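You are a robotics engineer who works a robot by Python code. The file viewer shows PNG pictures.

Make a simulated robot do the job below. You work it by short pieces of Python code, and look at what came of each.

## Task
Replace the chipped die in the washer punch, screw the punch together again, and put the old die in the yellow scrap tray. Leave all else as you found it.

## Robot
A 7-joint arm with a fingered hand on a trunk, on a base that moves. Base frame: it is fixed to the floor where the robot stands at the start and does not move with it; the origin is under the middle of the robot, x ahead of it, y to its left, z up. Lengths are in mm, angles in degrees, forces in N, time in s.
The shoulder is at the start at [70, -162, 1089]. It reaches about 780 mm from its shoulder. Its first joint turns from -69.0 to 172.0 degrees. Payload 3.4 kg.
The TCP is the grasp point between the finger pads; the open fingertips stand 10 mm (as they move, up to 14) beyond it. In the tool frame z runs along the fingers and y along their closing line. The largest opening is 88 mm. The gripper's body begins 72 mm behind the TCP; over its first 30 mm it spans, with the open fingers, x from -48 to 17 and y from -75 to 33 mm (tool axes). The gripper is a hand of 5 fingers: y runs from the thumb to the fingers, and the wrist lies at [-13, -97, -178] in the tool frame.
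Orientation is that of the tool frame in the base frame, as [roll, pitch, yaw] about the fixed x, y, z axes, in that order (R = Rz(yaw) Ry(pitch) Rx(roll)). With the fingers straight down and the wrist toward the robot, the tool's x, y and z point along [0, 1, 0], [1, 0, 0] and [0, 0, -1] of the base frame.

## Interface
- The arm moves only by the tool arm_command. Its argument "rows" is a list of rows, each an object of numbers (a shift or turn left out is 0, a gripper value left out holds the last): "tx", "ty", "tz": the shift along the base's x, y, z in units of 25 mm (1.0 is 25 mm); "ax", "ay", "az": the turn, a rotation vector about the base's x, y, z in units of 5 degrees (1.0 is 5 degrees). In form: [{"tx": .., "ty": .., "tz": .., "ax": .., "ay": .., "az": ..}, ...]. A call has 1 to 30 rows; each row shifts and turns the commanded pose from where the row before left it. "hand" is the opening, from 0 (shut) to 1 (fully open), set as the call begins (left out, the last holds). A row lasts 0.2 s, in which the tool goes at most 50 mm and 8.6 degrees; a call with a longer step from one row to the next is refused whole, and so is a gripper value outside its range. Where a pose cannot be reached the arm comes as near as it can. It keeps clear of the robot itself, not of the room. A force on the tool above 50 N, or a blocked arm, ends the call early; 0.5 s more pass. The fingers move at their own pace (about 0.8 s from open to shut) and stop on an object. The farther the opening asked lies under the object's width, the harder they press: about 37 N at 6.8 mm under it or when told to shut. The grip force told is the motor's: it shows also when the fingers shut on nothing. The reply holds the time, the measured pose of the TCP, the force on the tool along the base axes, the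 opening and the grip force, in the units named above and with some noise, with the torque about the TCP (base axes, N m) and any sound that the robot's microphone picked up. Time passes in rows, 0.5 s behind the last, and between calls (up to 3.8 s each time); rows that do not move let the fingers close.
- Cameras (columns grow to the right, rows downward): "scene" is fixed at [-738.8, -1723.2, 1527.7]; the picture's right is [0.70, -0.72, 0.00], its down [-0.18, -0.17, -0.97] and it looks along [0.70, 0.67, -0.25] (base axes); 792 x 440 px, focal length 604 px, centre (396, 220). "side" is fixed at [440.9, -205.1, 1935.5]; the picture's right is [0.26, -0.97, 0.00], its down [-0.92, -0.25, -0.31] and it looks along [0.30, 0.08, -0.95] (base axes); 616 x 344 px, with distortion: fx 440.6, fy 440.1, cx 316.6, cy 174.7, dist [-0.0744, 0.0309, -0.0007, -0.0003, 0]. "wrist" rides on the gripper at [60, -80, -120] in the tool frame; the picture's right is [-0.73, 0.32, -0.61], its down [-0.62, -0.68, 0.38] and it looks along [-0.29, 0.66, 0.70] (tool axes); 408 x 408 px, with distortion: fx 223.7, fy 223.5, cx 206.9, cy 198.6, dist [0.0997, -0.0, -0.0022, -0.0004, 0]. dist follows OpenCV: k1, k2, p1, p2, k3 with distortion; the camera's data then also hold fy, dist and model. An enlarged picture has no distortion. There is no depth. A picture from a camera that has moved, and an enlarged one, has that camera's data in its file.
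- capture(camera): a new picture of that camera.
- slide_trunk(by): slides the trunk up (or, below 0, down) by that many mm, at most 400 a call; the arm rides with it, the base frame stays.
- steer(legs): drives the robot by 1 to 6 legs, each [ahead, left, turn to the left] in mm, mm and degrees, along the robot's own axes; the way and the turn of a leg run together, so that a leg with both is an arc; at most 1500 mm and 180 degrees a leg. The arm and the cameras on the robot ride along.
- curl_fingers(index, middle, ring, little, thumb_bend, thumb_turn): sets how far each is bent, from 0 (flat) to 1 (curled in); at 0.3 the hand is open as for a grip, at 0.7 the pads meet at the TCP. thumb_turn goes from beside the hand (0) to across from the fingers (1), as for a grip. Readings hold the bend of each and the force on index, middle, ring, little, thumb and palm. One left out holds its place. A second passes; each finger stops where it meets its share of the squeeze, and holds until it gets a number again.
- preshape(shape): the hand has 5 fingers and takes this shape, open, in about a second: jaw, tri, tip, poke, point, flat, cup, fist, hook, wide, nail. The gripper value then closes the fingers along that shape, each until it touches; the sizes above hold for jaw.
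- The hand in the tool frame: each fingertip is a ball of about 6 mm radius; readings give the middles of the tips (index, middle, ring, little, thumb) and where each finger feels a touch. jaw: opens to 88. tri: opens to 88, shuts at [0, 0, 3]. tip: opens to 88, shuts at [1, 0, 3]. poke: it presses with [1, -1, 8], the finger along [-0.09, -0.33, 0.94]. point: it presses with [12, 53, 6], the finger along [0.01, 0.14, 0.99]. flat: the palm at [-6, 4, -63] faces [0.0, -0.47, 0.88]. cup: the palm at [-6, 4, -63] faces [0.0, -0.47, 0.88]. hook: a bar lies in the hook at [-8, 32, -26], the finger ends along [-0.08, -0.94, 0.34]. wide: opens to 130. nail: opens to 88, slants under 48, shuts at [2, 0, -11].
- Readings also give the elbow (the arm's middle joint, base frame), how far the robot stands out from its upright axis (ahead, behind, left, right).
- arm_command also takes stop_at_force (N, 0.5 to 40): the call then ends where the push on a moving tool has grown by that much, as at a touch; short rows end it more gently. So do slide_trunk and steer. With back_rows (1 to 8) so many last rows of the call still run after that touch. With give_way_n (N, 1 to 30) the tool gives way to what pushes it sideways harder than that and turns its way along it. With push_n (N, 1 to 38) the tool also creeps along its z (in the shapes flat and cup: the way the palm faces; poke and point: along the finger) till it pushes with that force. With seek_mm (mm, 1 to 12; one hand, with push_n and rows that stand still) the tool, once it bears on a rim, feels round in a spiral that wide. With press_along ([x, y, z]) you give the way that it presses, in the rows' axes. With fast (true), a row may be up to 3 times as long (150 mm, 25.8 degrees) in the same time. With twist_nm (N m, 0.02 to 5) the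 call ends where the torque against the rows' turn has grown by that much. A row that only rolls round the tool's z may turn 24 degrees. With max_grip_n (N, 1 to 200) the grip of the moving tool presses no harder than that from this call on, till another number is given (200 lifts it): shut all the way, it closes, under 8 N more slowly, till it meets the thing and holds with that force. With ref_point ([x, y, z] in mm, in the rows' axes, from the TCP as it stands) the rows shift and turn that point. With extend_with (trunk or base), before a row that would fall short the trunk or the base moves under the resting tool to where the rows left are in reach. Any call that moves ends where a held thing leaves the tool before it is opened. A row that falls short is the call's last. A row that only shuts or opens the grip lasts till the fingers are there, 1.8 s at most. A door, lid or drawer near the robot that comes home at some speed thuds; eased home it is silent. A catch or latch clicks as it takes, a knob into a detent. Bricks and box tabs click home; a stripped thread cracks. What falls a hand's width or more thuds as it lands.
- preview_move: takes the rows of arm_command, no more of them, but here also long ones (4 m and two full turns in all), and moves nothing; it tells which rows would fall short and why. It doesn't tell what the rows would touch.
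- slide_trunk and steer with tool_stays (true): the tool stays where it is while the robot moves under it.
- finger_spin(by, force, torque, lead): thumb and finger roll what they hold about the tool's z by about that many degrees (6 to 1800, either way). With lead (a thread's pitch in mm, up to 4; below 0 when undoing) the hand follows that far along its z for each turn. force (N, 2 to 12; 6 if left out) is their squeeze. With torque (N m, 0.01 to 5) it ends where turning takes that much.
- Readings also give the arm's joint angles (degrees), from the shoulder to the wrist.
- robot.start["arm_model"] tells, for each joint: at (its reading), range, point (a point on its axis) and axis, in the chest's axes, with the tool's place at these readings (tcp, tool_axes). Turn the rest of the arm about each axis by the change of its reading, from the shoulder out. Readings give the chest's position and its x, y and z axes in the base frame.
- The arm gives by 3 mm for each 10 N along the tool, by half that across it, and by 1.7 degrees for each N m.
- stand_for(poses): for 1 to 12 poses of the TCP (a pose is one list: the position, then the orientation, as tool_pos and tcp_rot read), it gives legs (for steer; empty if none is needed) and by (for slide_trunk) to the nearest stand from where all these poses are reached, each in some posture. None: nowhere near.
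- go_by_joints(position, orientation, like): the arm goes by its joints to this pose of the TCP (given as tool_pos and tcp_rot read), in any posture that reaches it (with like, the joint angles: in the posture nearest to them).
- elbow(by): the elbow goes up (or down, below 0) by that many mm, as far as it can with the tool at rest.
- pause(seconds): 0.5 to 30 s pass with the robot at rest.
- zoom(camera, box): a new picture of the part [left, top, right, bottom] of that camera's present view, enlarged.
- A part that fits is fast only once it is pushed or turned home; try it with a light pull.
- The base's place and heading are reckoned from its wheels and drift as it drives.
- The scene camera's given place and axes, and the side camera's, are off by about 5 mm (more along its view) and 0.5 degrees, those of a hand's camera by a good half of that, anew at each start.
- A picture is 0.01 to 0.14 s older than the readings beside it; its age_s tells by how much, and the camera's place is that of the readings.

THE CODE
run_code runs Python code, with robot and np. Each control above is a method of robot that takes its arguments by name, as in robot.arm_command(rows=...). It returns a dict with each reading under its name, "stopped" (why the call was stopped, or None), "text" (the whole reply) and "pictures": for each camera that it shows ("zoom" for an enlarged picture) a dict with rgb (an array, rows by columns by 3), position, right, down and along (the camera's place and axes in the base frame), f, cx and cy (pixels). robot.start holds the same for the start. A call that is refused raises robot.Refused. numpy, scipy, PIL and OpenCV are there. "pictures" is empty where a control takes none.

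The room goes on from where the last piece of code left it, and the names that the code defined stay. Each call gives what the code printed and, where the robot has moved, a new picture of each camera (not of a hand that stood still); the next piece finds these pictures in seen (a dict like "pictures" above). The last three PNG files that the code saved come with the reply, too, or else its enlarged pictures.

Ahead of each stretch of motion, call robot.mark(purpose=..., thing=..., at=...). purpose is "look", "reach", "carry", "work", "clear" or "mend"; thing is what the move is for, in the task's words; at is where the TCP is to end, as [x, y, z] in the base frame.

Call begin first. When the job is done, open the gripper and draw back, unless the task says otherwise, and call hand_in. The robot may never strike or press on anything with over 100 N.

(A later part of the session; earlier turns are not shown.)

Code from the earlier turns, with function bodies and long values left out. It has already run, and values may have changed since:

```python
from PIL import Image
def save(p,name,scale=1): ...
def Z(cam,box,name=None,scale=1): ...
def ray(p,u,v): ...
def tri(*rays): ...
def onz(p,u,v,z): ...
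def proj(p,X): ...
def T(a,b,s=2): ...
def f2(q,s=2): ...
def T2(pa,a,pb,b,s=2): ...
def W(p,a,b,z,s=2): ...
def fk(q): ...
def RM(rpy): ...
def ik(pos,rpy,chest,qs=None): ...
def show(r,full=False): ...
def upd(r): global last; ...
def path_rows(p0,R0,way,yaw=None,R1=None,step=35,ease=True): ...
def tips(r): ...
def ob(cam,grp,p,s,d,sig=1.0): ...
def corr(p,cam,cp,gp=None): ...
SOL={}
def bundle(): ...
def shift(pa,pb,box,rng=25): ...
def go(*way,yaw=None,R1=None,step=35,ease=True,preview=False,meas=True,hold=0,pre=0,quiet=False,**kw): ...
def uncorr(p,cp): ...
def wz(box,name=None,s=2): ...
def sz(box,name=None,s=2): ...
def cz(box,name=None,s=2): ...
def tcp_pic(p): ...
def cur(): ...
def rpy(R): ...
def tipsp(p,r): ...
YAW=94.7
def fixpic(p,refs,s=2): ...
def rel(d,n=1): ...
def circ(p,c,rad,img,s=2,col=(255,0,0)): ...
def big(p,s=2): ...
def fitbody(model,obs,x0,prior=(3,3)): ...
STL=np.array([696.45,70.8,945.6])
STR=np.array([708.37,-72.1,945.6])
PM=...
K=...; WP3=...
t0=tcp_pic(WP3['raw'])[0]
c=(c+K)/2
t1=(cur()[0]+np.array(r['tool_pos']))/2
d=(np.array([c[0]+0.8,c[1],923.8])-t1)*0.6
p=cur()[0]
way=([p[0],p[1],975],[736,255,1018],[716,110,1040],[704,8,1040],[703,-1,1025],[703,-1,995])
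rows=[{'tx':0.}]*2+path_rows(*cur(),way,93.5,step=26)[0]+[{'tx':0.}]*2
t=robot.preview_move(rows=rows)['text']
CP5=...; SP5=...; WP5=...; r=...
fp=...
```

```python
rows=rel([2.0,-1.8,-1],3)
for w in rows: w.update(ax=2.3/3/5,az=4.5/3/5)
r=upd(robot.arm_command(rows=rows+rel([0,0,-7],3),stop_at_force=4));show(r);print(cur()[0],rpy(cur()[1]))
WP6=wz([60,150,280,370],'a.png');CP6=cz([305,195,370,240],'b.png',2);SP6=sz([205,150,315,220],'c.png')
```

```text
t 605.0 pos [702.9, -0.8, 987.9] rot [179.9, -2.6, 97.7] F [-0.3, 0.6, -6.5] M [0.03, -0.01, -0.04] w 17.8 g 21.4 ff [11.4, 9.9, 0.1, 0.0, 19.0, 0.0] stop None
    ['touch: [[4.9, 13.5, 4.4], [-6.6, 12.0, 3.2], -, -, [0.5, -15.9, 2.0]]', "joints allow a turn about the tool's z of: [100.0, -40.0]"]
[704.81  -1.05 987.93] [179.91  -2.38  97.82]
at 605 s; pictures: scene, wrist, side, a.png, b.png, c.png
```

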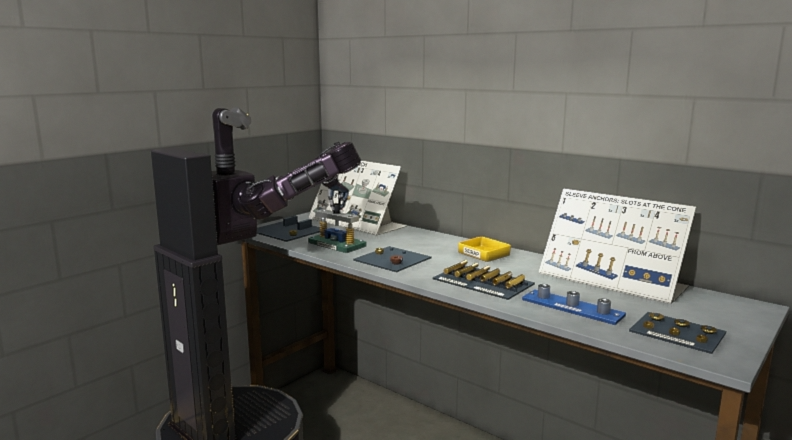

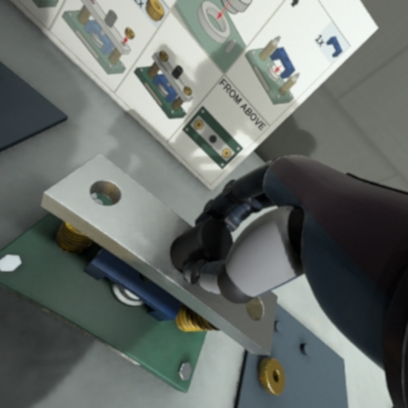

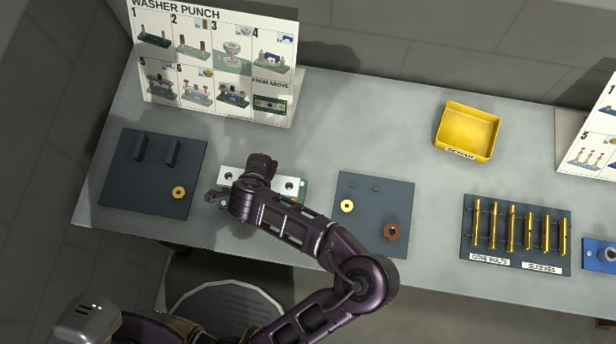

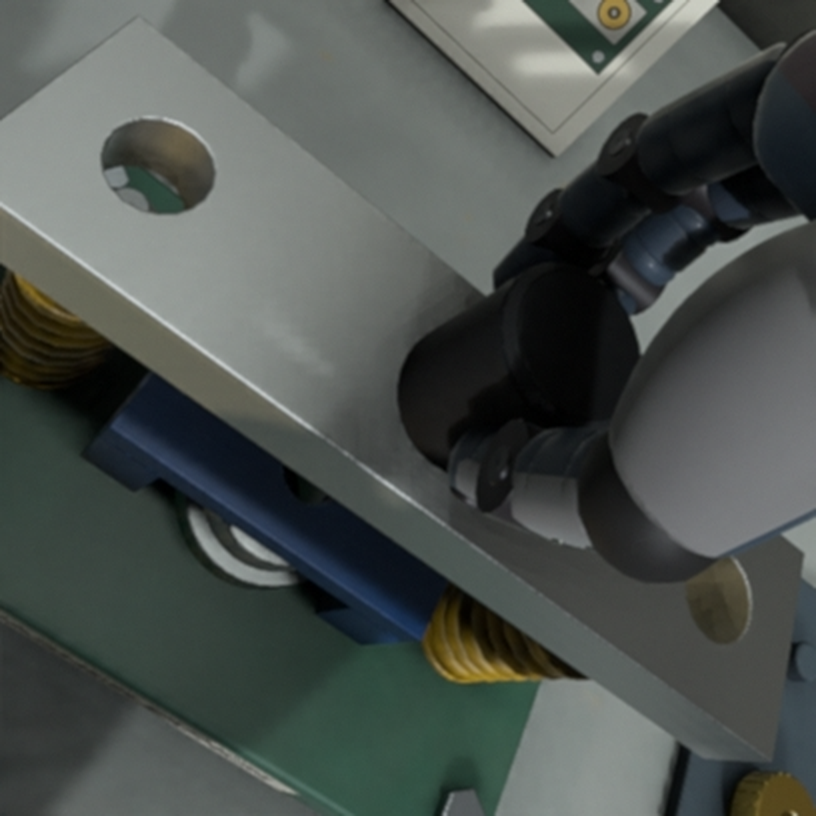

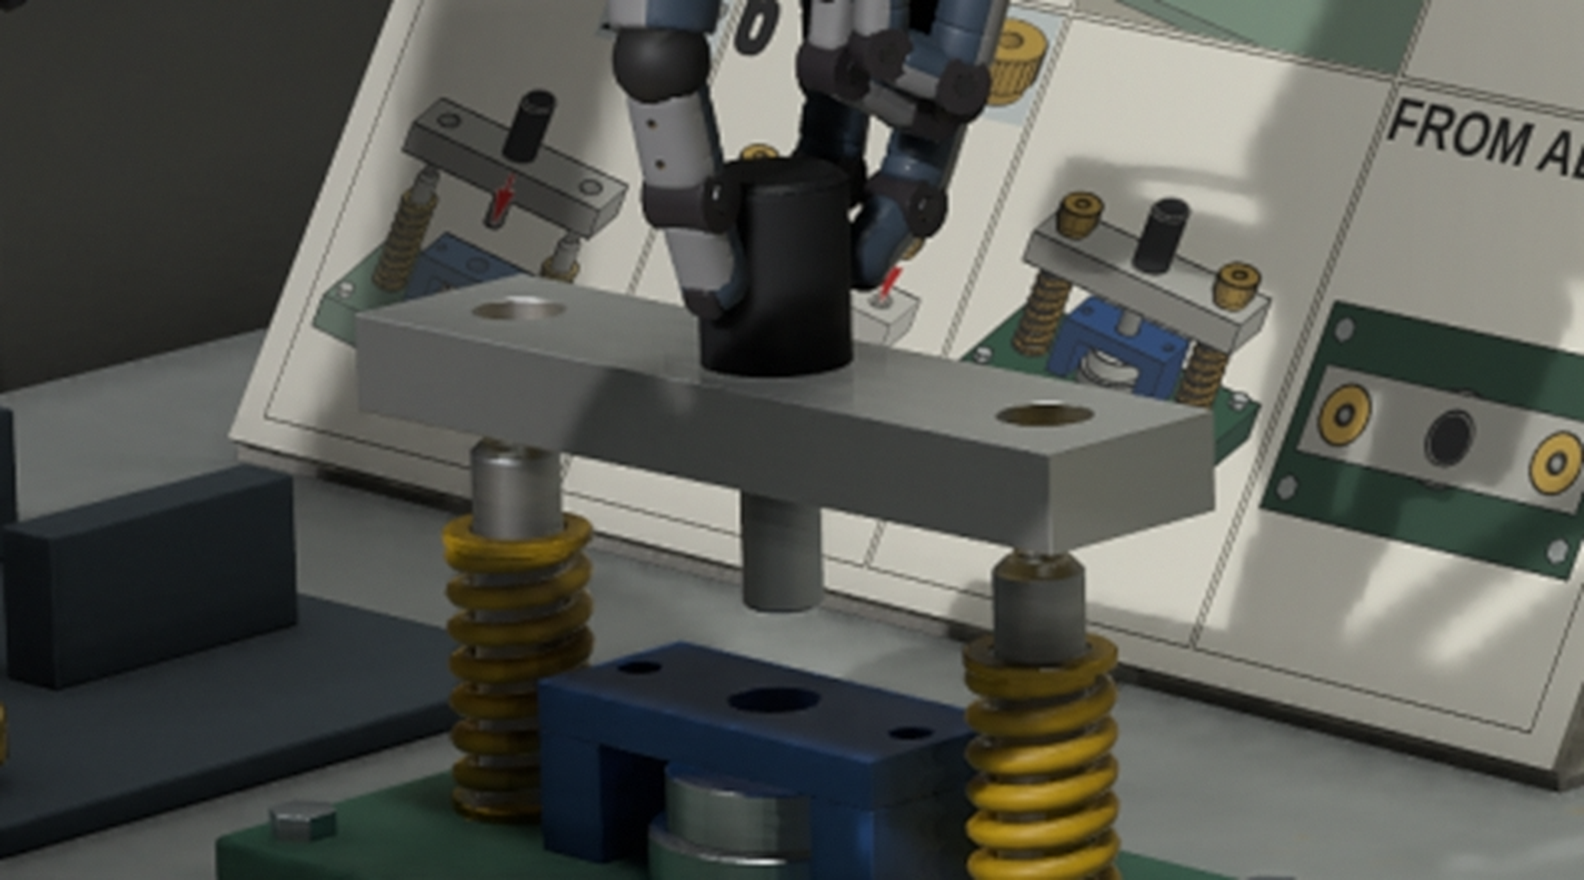

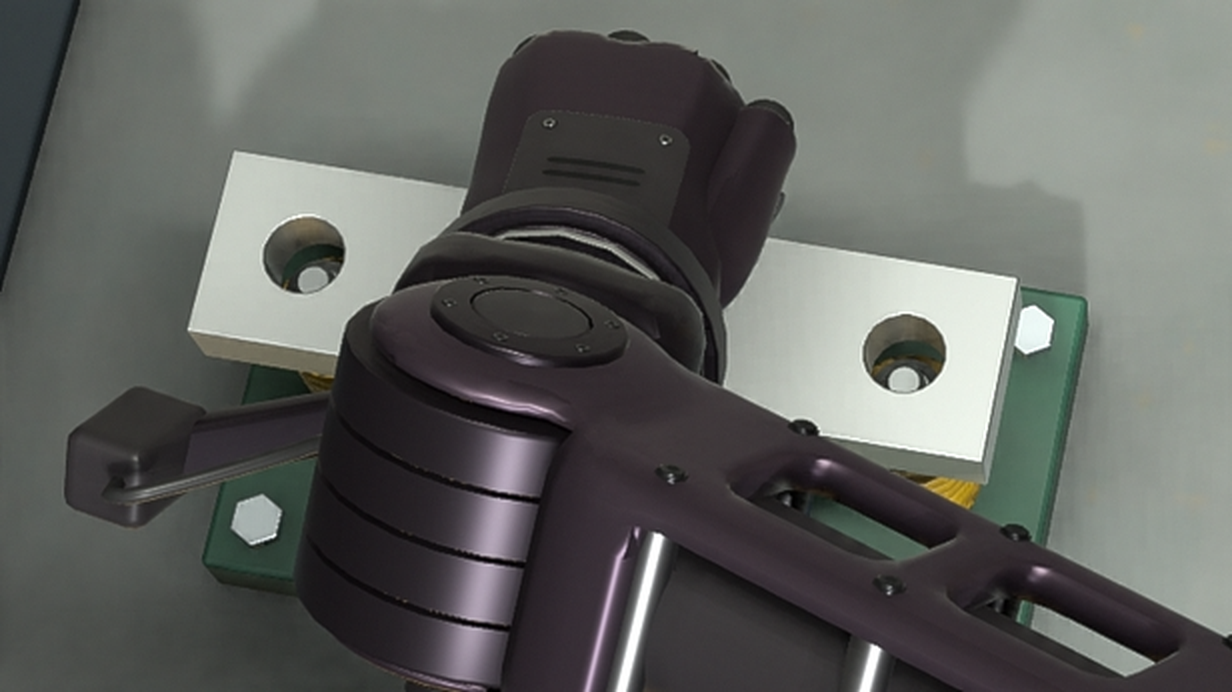

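```python
xp,fp=fitbody(PM,[(SP6,2,{'L':(304,254),'R':(904,353),'BL':(234,151),'FL':(188,330),'BR':(1018,278),'FR':(984,462),'FRb':(985,481)},1),(CP6,2,{'L':(518,308),'R':(1044,414),'FL':(356,319),'FLb':(359,411),'FR':(1050,456),'FRb':(1052,556),'BR':(1212,411),'BRb':(1215,508)},1)],np.array([702,0,964,0,0,94.]))
print(fp((71.7,0,-18.9))-STL,fp((-71.7,0,-18.9))-STR,cur()[0])
```

```text
res [ 0.4  0.8  0.  -0.1 -0.   0.1  0.2  0.4 -0.5 -0.4 -1.2 -0.6  0.5  0.5
  0.2  1.5  0.2  1.2  0.1 -1.2  0.8 -0.9 -0.4  0.8  0.1 -0.7 -0.  -0.2
 -0.2 -0.9 -0.2 -0.1]
pose [703.71  -1.7  963.81  -0.68  -0.23  94.97]
[ 1.13 -1.3  -1.56] [ 1.63 -1.25  0.18] [704.81  -1.05 987.93]
at 605 s; pictures: none, as the robot has not moved
```

```python
rows=rel([-0.9,0.5,-2],2)
for w in rows: w.update(ax=0.3/5,az=-0.1/5)
r=upd(robot.arm_command(rows=rows+rel([0,0,-28],11),stop_at_force=10));show(r);print(cur()[0],rpy(cur()[1]))
WP7=wz([60,150,280,370],'a.png');CP7=cz([305,200,375,256],'b.png',2);SP7=sz([210,160,315,225],'c.png')
```

```text
t 608.0 pos [701.9, -2.9, 962.3] rot [179.4, -2.8, 97.6] F [0.8, -0.2, 1.1] M [-0.02, 0.05, -0.08] w 17.6 g 21.7 ff [11.5, 10.8, 0.0, 0.0, 20.1, 0.0] stop None
    ['touch: [[8.4, 12.6, 3.0], [-5.5, 12.6, 4.3], -, -, [-0.3, -15.8, 2.1]]', "joints allow a turn about the tool's z of: [110.0, -40.0]"]
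[702.52  -2.15 961.7 ] [179.41  -2.74  97.5 ]
at 608 s; pictures: scene, wrist, side, a.png, b.png, c.png
```

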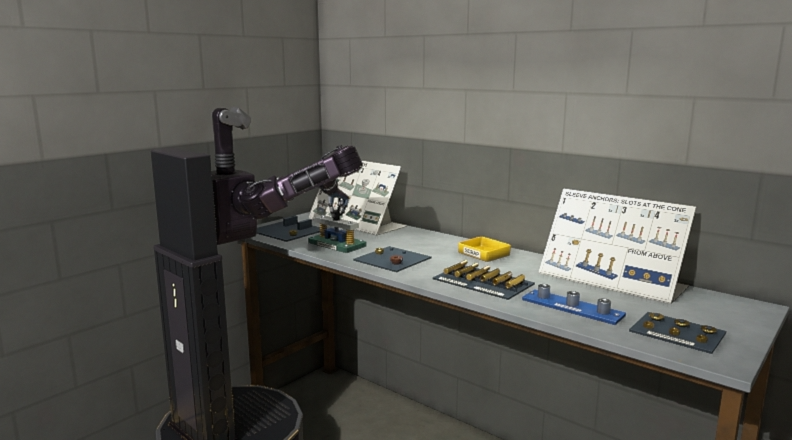

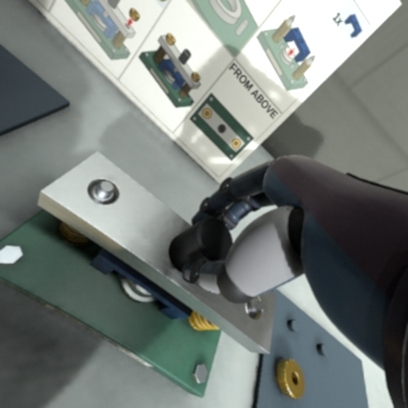

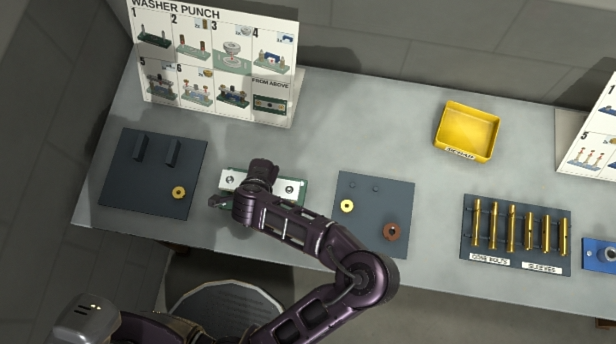

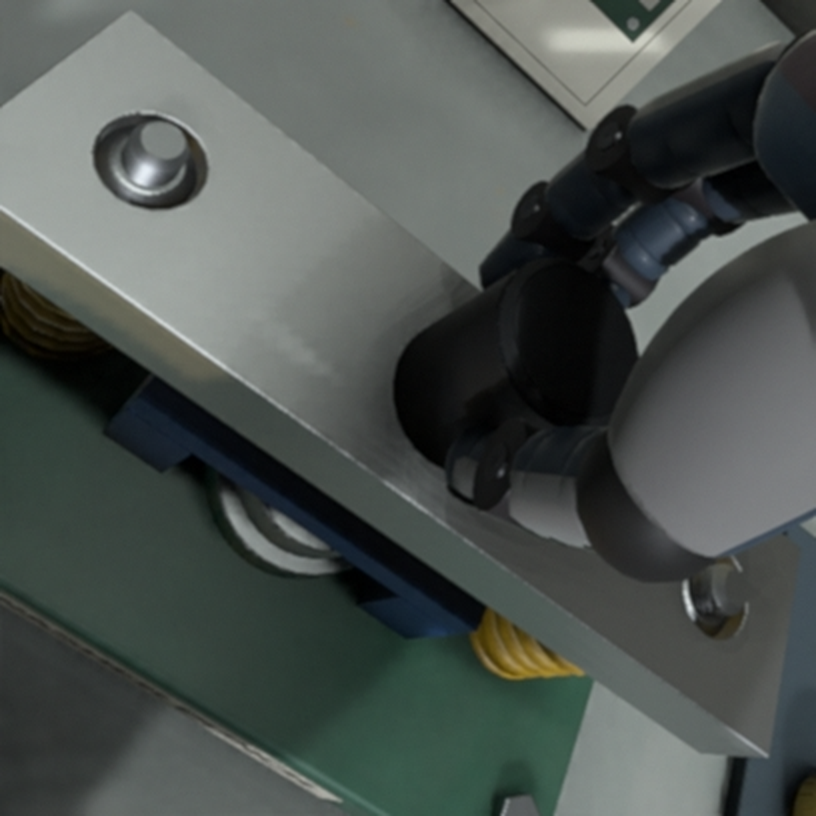

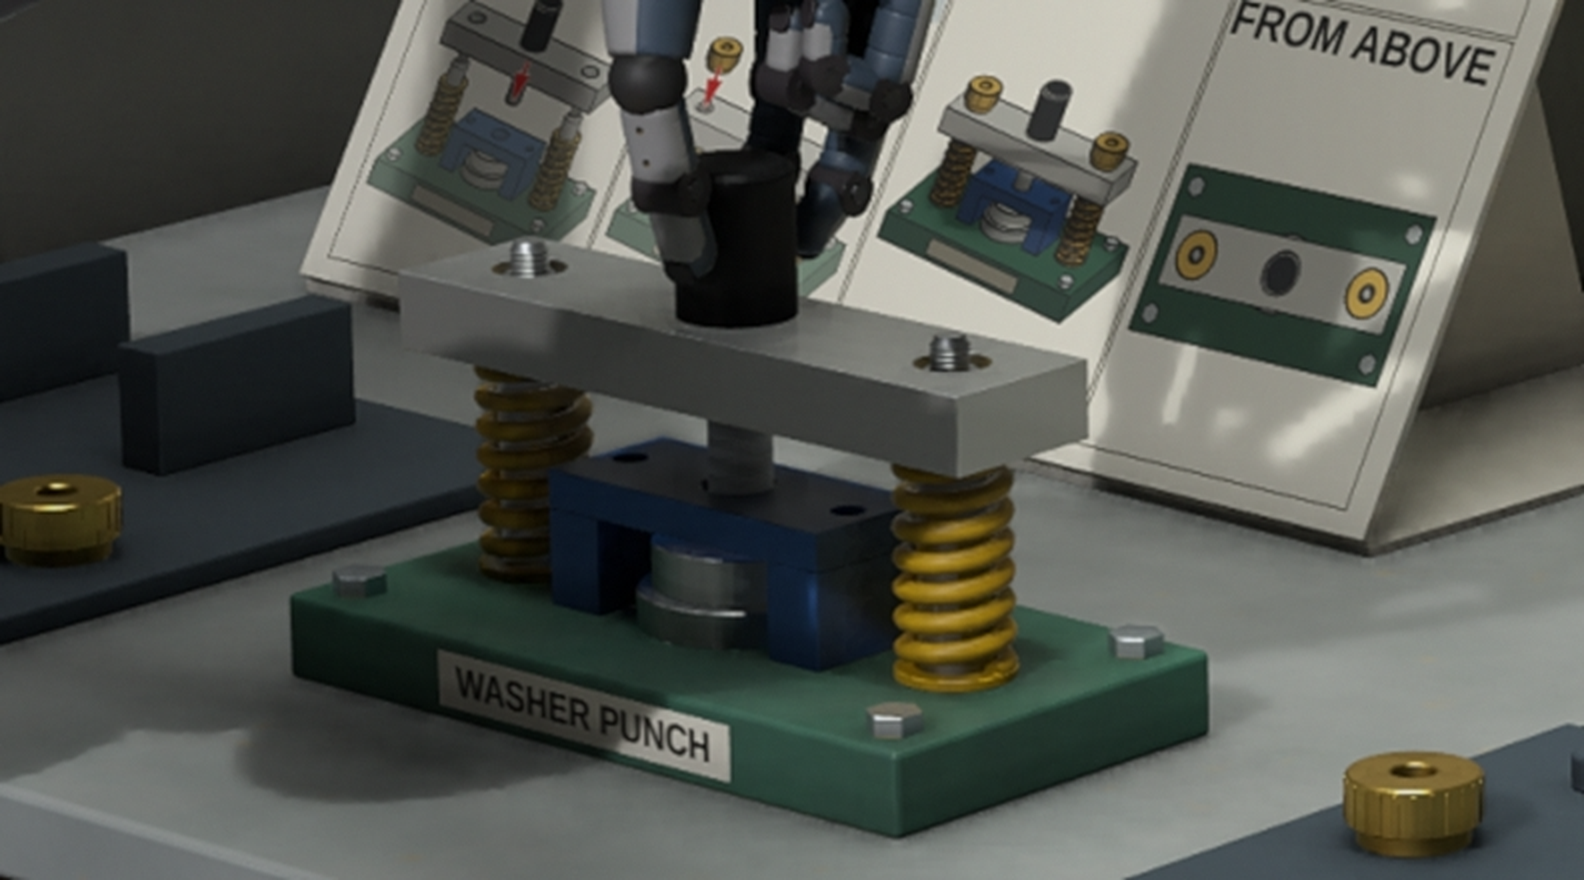

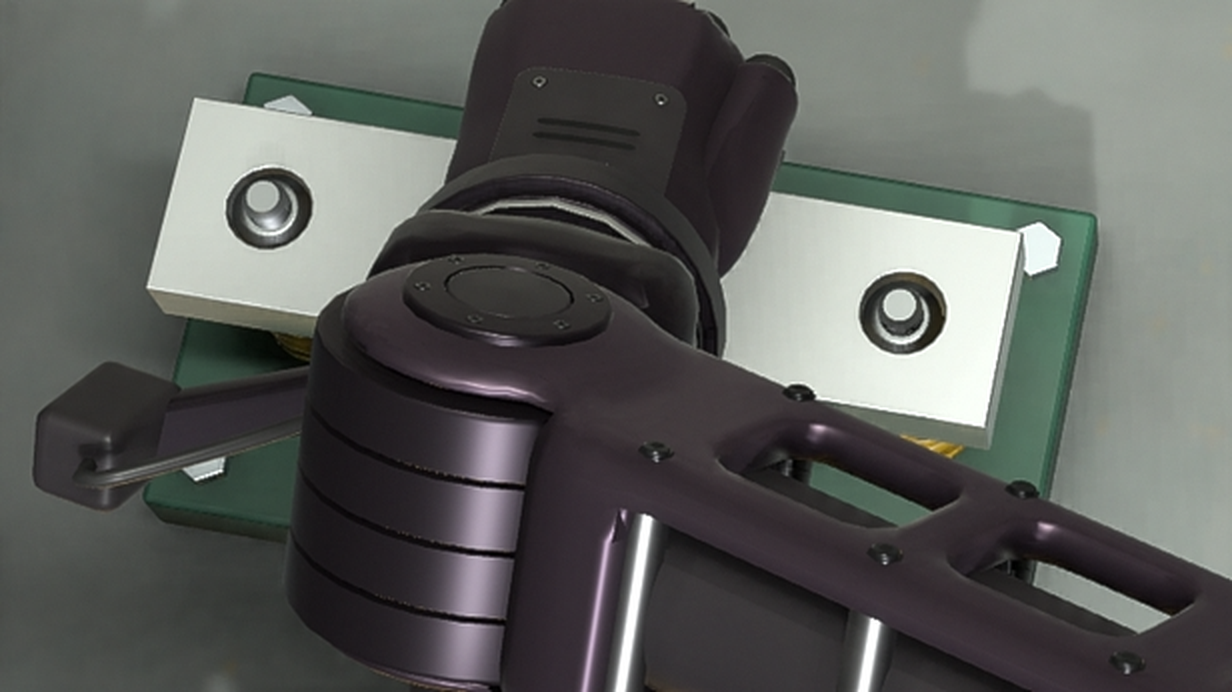

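```python
p=cur()[0]
robot.mark(purpose='clear',thing='top plate',at=[703,-1,1005])
r=go([p[0],p[1],1003],pre=3,hand=0.55,step=22,yaw=YAW)
NLm=SOL['X']['nutLm'];print(NLm)
robot.mark(purpose='reach',thing='left nut on the left mat',at=[650,207,861])
r=go([690,70,1005],[660,180,975],[650.3,207.5,930],[650.3,207.5,900],yaw=YAW,step=38,max_grip_n=8)
r=upd(robot.preshape(shape='tip'));show(r);print(cur()[0])
WL2=wz([110,180,230,300],'a.png')
```

```text
t 612.5 pos [702.0, -1.5, 999.0] rot [-179.9, -0.4, 95.0] F [-0.1, 0.1, -0.6] M [0.02, 0.02, -0.01] w 48.6 g 0.0 ff [0.0, 0.0, 0.0, 0.0, 0.0, 0.1] stop None
    ["joints allow a turn about the tool's z of: [90.0, -50.0]"]
[649.61 207.47 863.78]
t 615.0 pos [650.7, 209.9, 902.0] rot [-179.8, 0.0, 94.4] F [0.6, -0.9, 0.3] M [0.01, -0.01, -0.01] w 48.6 g 0.0 ff [0.0, 0.0, 0.0, 0.1, 0.1, 0.0] stop None
    ["joints allow a turn about the tool's z of: [40.0, -60.0]"]
t 615.9 pos [651.1, 210.1, 901.8] rot [-179.7, 0.0, 94.4] F [0.2, 1.0, -0.7] M [0.02, -0.01, -0.01] w 75.6 g 0.1 ff [0.1, 0.0, 0.0, 0.1, 0.1, 0.0] stop None
[652.82 209.62 901.95]
at 616 s; pictures: scene, wrist, side, a.png
```

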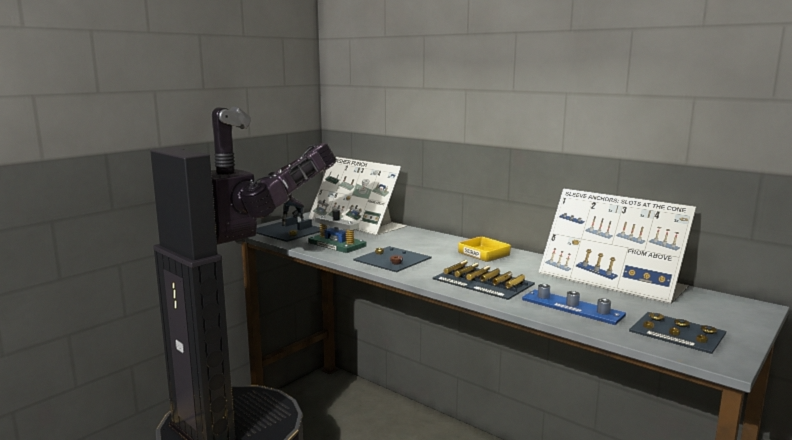

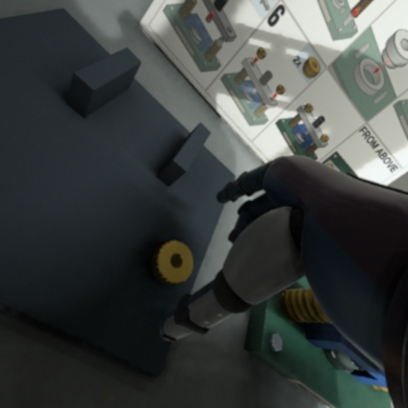

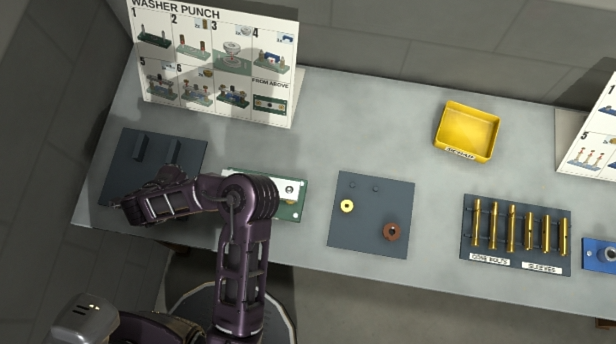

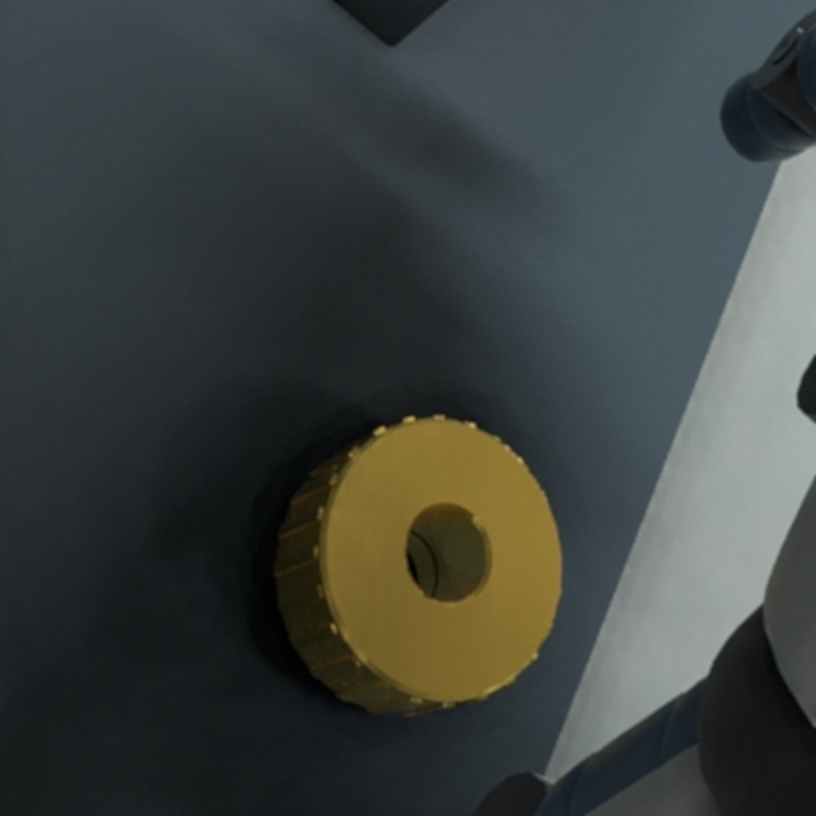

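```python
c=onz(WL2,*f2((448,552)),864.3);t0=tcp_pic(WL2['raw'])[0];print(c,t0)
c=(c+NLm)/2;tgt=np.array([c[0]+0.6,c[1],861.5])
d=tgt-t0;d[:2]*=0.65;d[2]+=0.7;print(d)
r=upd(robot.arm_command(rows=rel([d[0],d[1],-8],2)+rel([0,0,d[2]+8],3),hand=0.54));show(r);print(cur()[0])
t1=(cur()[0]+np.array(r['tool_pos']))/2;d=(tgt-t1)*0.6;print(d)
r=upd(robot.arm_command(rows=rel(d)+[{'tx':0.}]*8,hand=0.0,max_grip_n=8));show(r);print(r['fingertips'],cur()[0],rpy(cur()[1]))
WL3=wz([150,190,270,310],'a.png');CL3=cz([270,215,320,250],'b.png',1.5)
```

```text
[650.28 208.02 864.3 ] [652.83 209.61 901.96]
[ -1.48  -1.21 -39.76]
t 619.8 pos [649.1, 206.7, 863.4] rot [-179.7, 0.0, 94.4] F [0.4, -0.7, -0.8] M [-0.01, -0.02, -0.02] w 47.6 g 0.1 ff [0.0, 0.0, 0.0, 0.0, 0.0, 0.1] stop None
    ["joints allow a turn about the tool's z of: [40.0, -70.0]"]
[650.21 207.72 862.43]
[ 0.53  0.32 -0.85]
t 623.5 pos [649.4, 207.0, 861.8] rot [-179.7, 0.0, 94.4] F [-0.2, 0.3, 0.0] M [-0.02, -0.01, -0.03] w 28.3 g 7.9 ff [7.0, 0.1, 0.0, 0.1, 7.0, 0.0] stop None
    ['mean force: [-0.04, 0.05, -0.06]', 'touch: [[0.3, 14.4, 3.6], -, -, -, [-0.1, -16.5, 1.7]]', "joints allow a turn about the tool's z of: [40.0, -70.0]"]
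[[-0.6, 17.6, 3.1], [-6.5, -2.3, -49.4], [-21.2, -4.5, -54.8], [-31.3, -3.8, -59.0], [0.0, -20.4, 2.2]] [650.29 205.62 861.67] [-179.68    0.01   94.38]
at 623 s; pictures: scene, wrist, side, a.png, b.png
```

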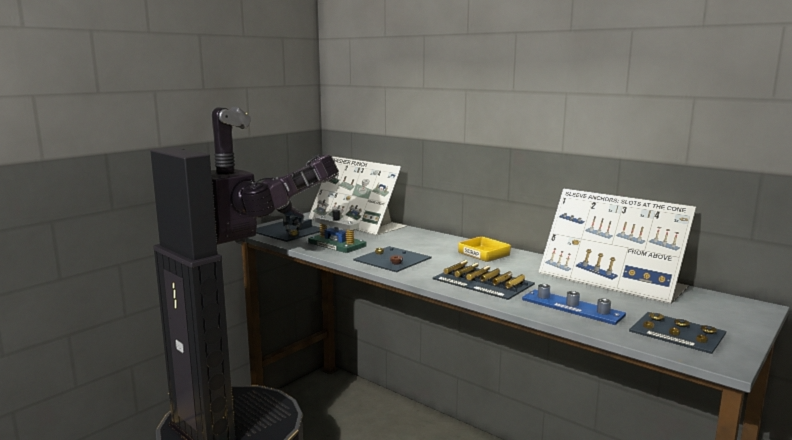

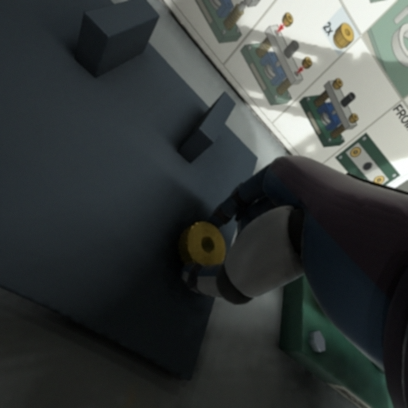

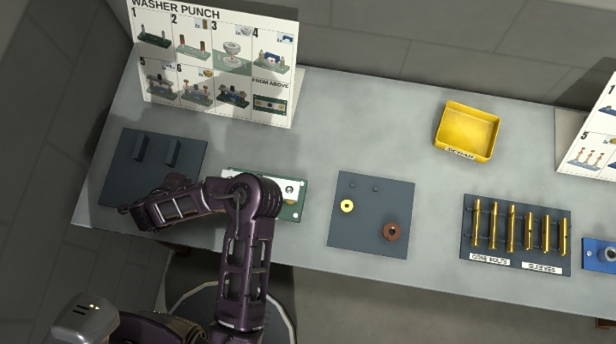

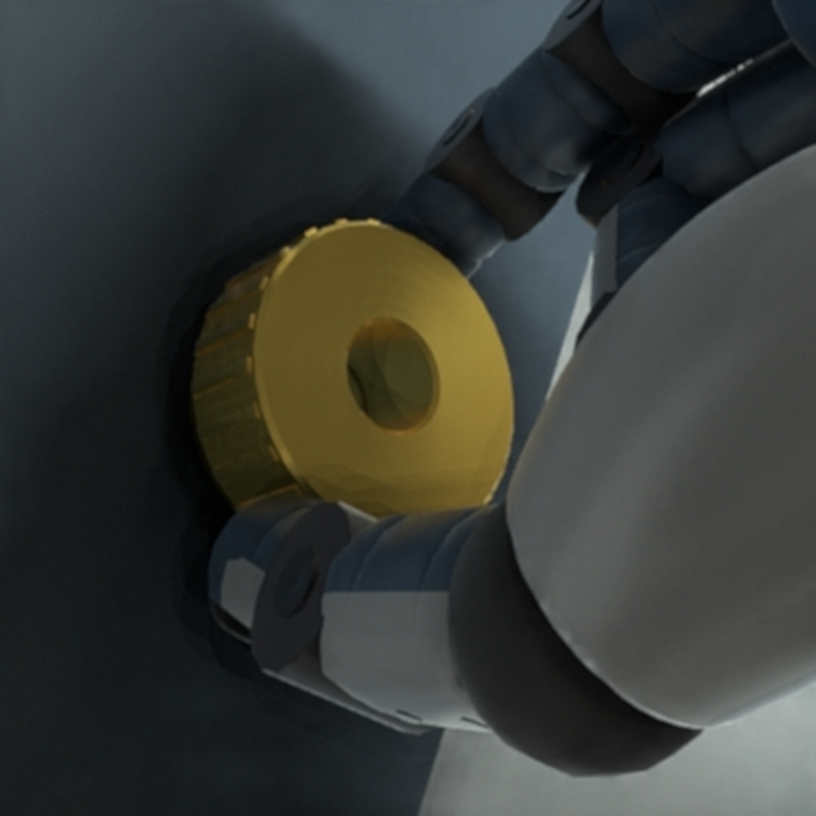

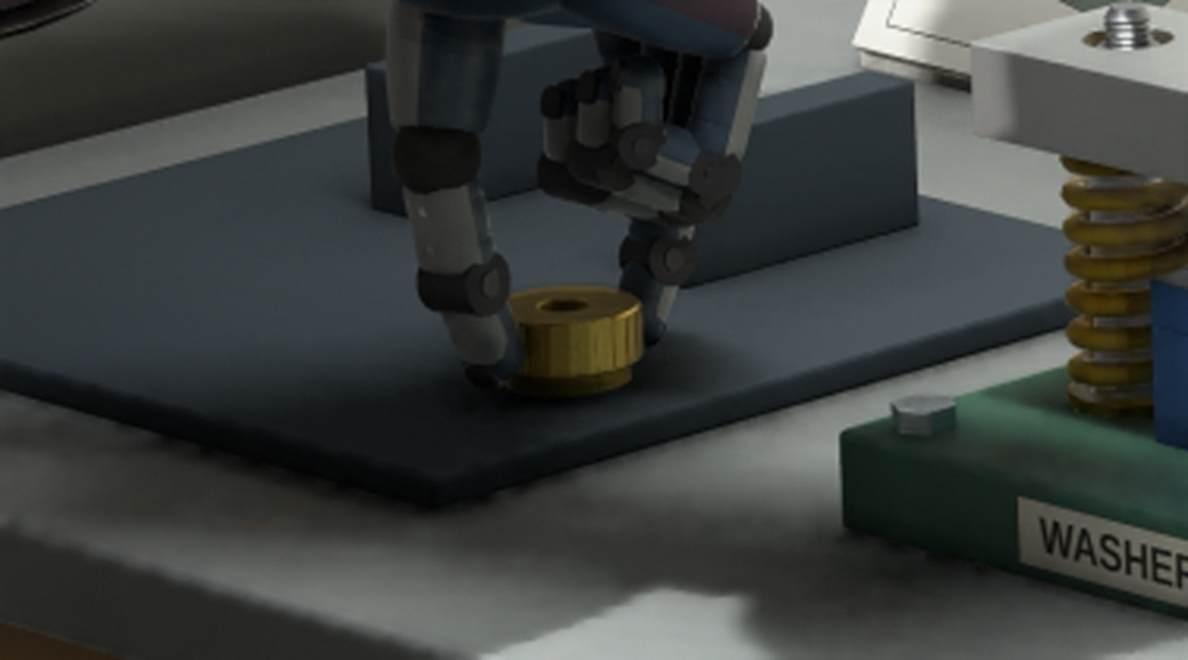

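```python
robot.mark(purpose='carry',thing='left nut onto the left stud',at=[697,71,959])
p=cur()[0]
way=([p[0],p[1],895],[660,185,955],[685,110,988],[697,73,985],[697,70.8,964.5])
rows=path_rows(*cur(),way,100,step=26)[0]+[{'tx':0.}]*2
r=upd(robot.arm_command(rows=rows));show(r);print(r['fingertips'],cur()[0],rpy(cur()[1]))
WL4=wz([130,190,270,330],'a.png');CL4=cz([305,200,345,226],'b.png',2)
```

```text
t 626.3 pos [695.3, 70.7, 964.1] rot [-180.0, 0.3, 100.2] F [-0.4, 2.1, -1.1] M [0.0, -0.01, -0.03] w 28.3 g 8.0 ff [6.9, 0.0, 0.0, 0.0, 7.0, 0.0] stop None
    ['mean force: [-0.32, -0.25, -0.93]', 'touch: [[0.1, 15.2, 3.5], -, -, -, [0.3, -15.8, 2.1]]', "joints allow a turn about the tool's z of: [100.0, -50.0]"]
[[-0.6, 17.6, 3.1], [-6.5, -2.3, -49.4], [-21.2, -4.5, -54.8], [-31.3, -3.8, -59.0], [0.0, -20.4, 2.2]] [696.23  70.87 963.98] [-179.94    0.25  100.07]
at 626 s; pictures: scene, wrist, side, a.png, b.png
```

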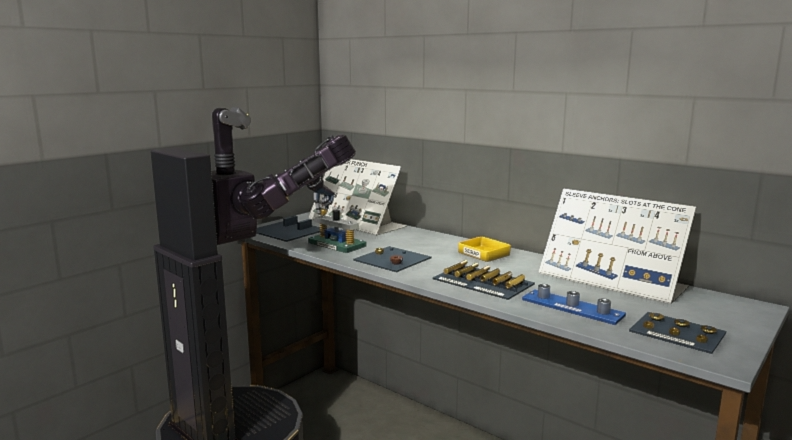

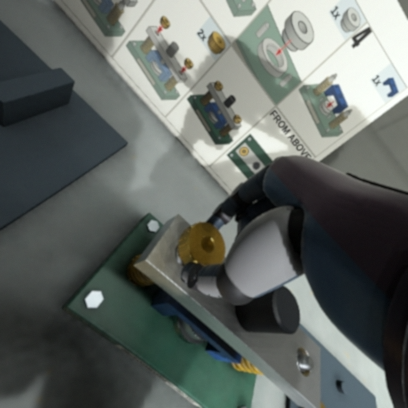

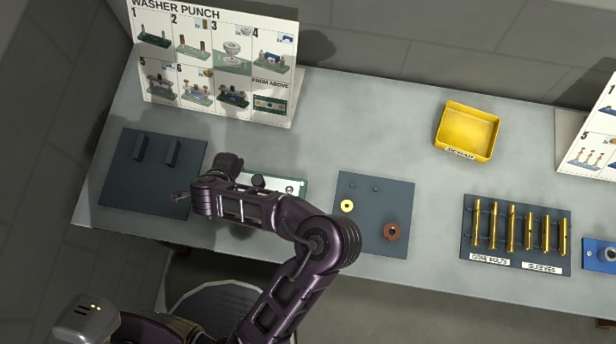

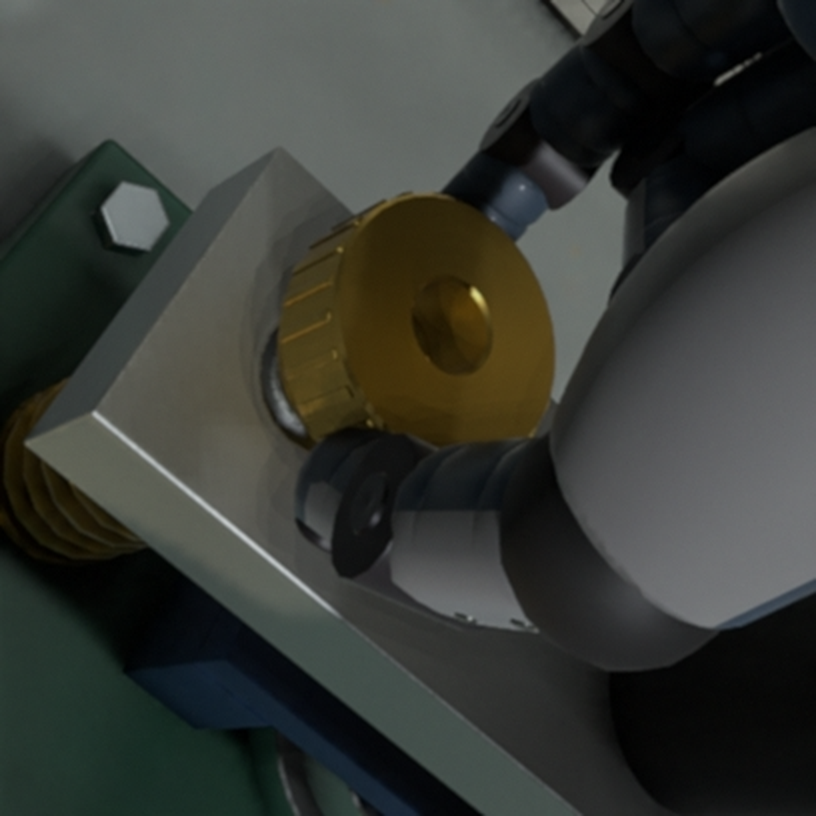

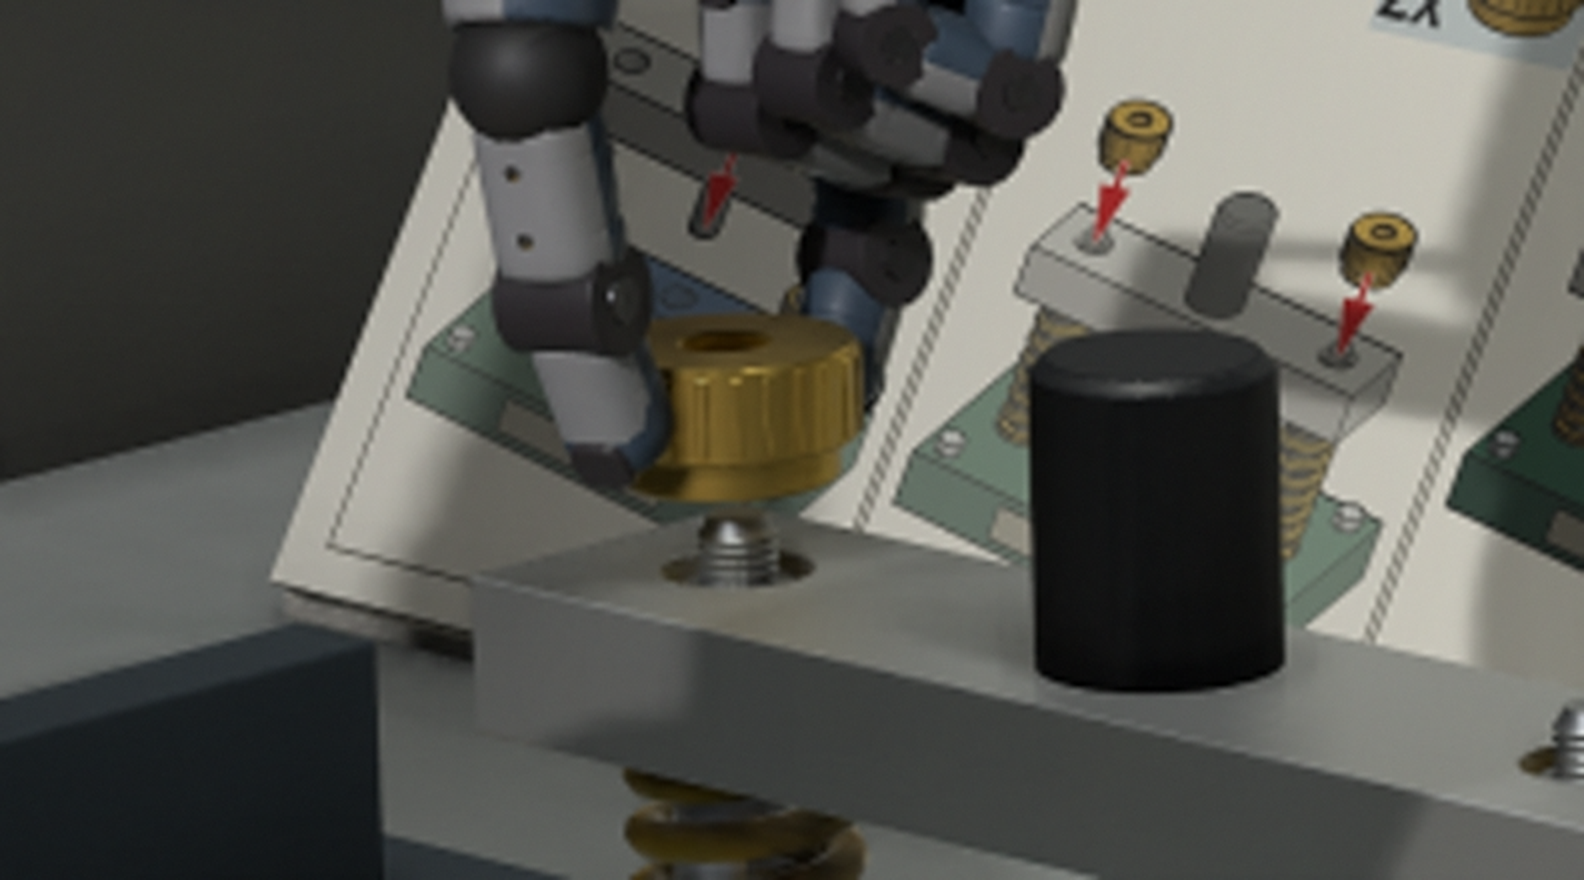

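```python
XX=SOL['X']
q=fixpic(WL4,[(XX['boltBL'],(134,215)),(XX['plateBLtop']+[-0.3,-0.2,0],(280,147)),(XX['plateFLtop']+[-0.3,-0.2,0],(95,412))])
N,e=tri(ray(q,*f2((453,325))),ray(CL4,*f2((725,341))));print(N,e,N-STL)
print((proj(CL4,STL)+.5)*2-.5,(proj(CL4,STL+[0,0,21.5])+.5)*2-.5)
im=big(q);circ(q,N,15.8,im,col=(0,255,0));circ(q,N,5.6,im,col=(0,255,0));circ(q,N-[0,0,12],16.2,im,col=(0,255,255));circ(q,[STL[0],STL[1],938.7],9.5,im);Image.fromarray(im).save('a.png')
```

```text
pic shift [-0.37  0.01 -0.05]
[695.85  70.82 966.96] [np.float64(0.05842850353787859), np.float64(0.058428503537976004)] [-0.6   0.02 21.36]
[736.08 511.51] [730.48 339.51]
at 626 s; pictures: a.png
```

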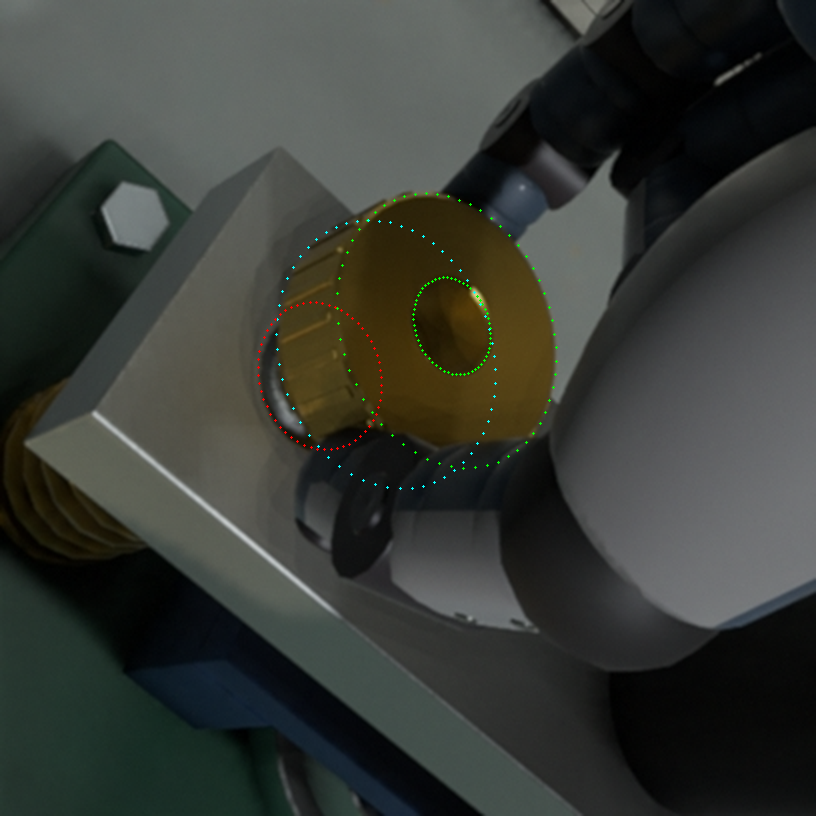

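```python
r=upd(robot.arm_command(rows=rel([0.4,0,-1.5],1)+rel([0,0,-9],6),stop_at_force=3));show(r);print(r['fingertips'],cur()[0],rpy(cur()[1]))
WL5=wz([130,190,270,330],'a.png');CL5=cz([305,200,345,226],'b.png',2)
```

```text
t 628.1 pos [696.3, 72.0, 958.4] rot [-180.0, 0.4, 100.0] F [-1.5, -2.4, -0.4] M [0.02, 0.05, -0.03] w 28.7 g 7.9 ff [6.1, 0.1, 0.0, 0.0, 7.7, 0.0] stop stopped in row 7: the force on the tool changed by as much as was asked; the commanded pose now lies on the row's line, as far along as the tool got
    ['touch: [[0.0, 13.9, 3.1], -, -, -, [0.7, -17.1, 2.8]]', "joints allow a turn about the tool's z of: [100.0, -50.0]", "stopped in row 7: the force on the tool changed by as much as was asked; the commanded pose now lies on the row's line, as far along as the tool got"]
[[-0.6, 17.6, 3.1], [-6.5, -2.3, -49.4], [-21.2, -4.5, -54.8], [-31.3, -3.8, -59.0], [0.0, -20.4, 2.2]] [696.68  71.43 957.85] [-179.91    0.46  100.13]
at 628 s; pictures: scene, wrist, side, a.png, b.png
```

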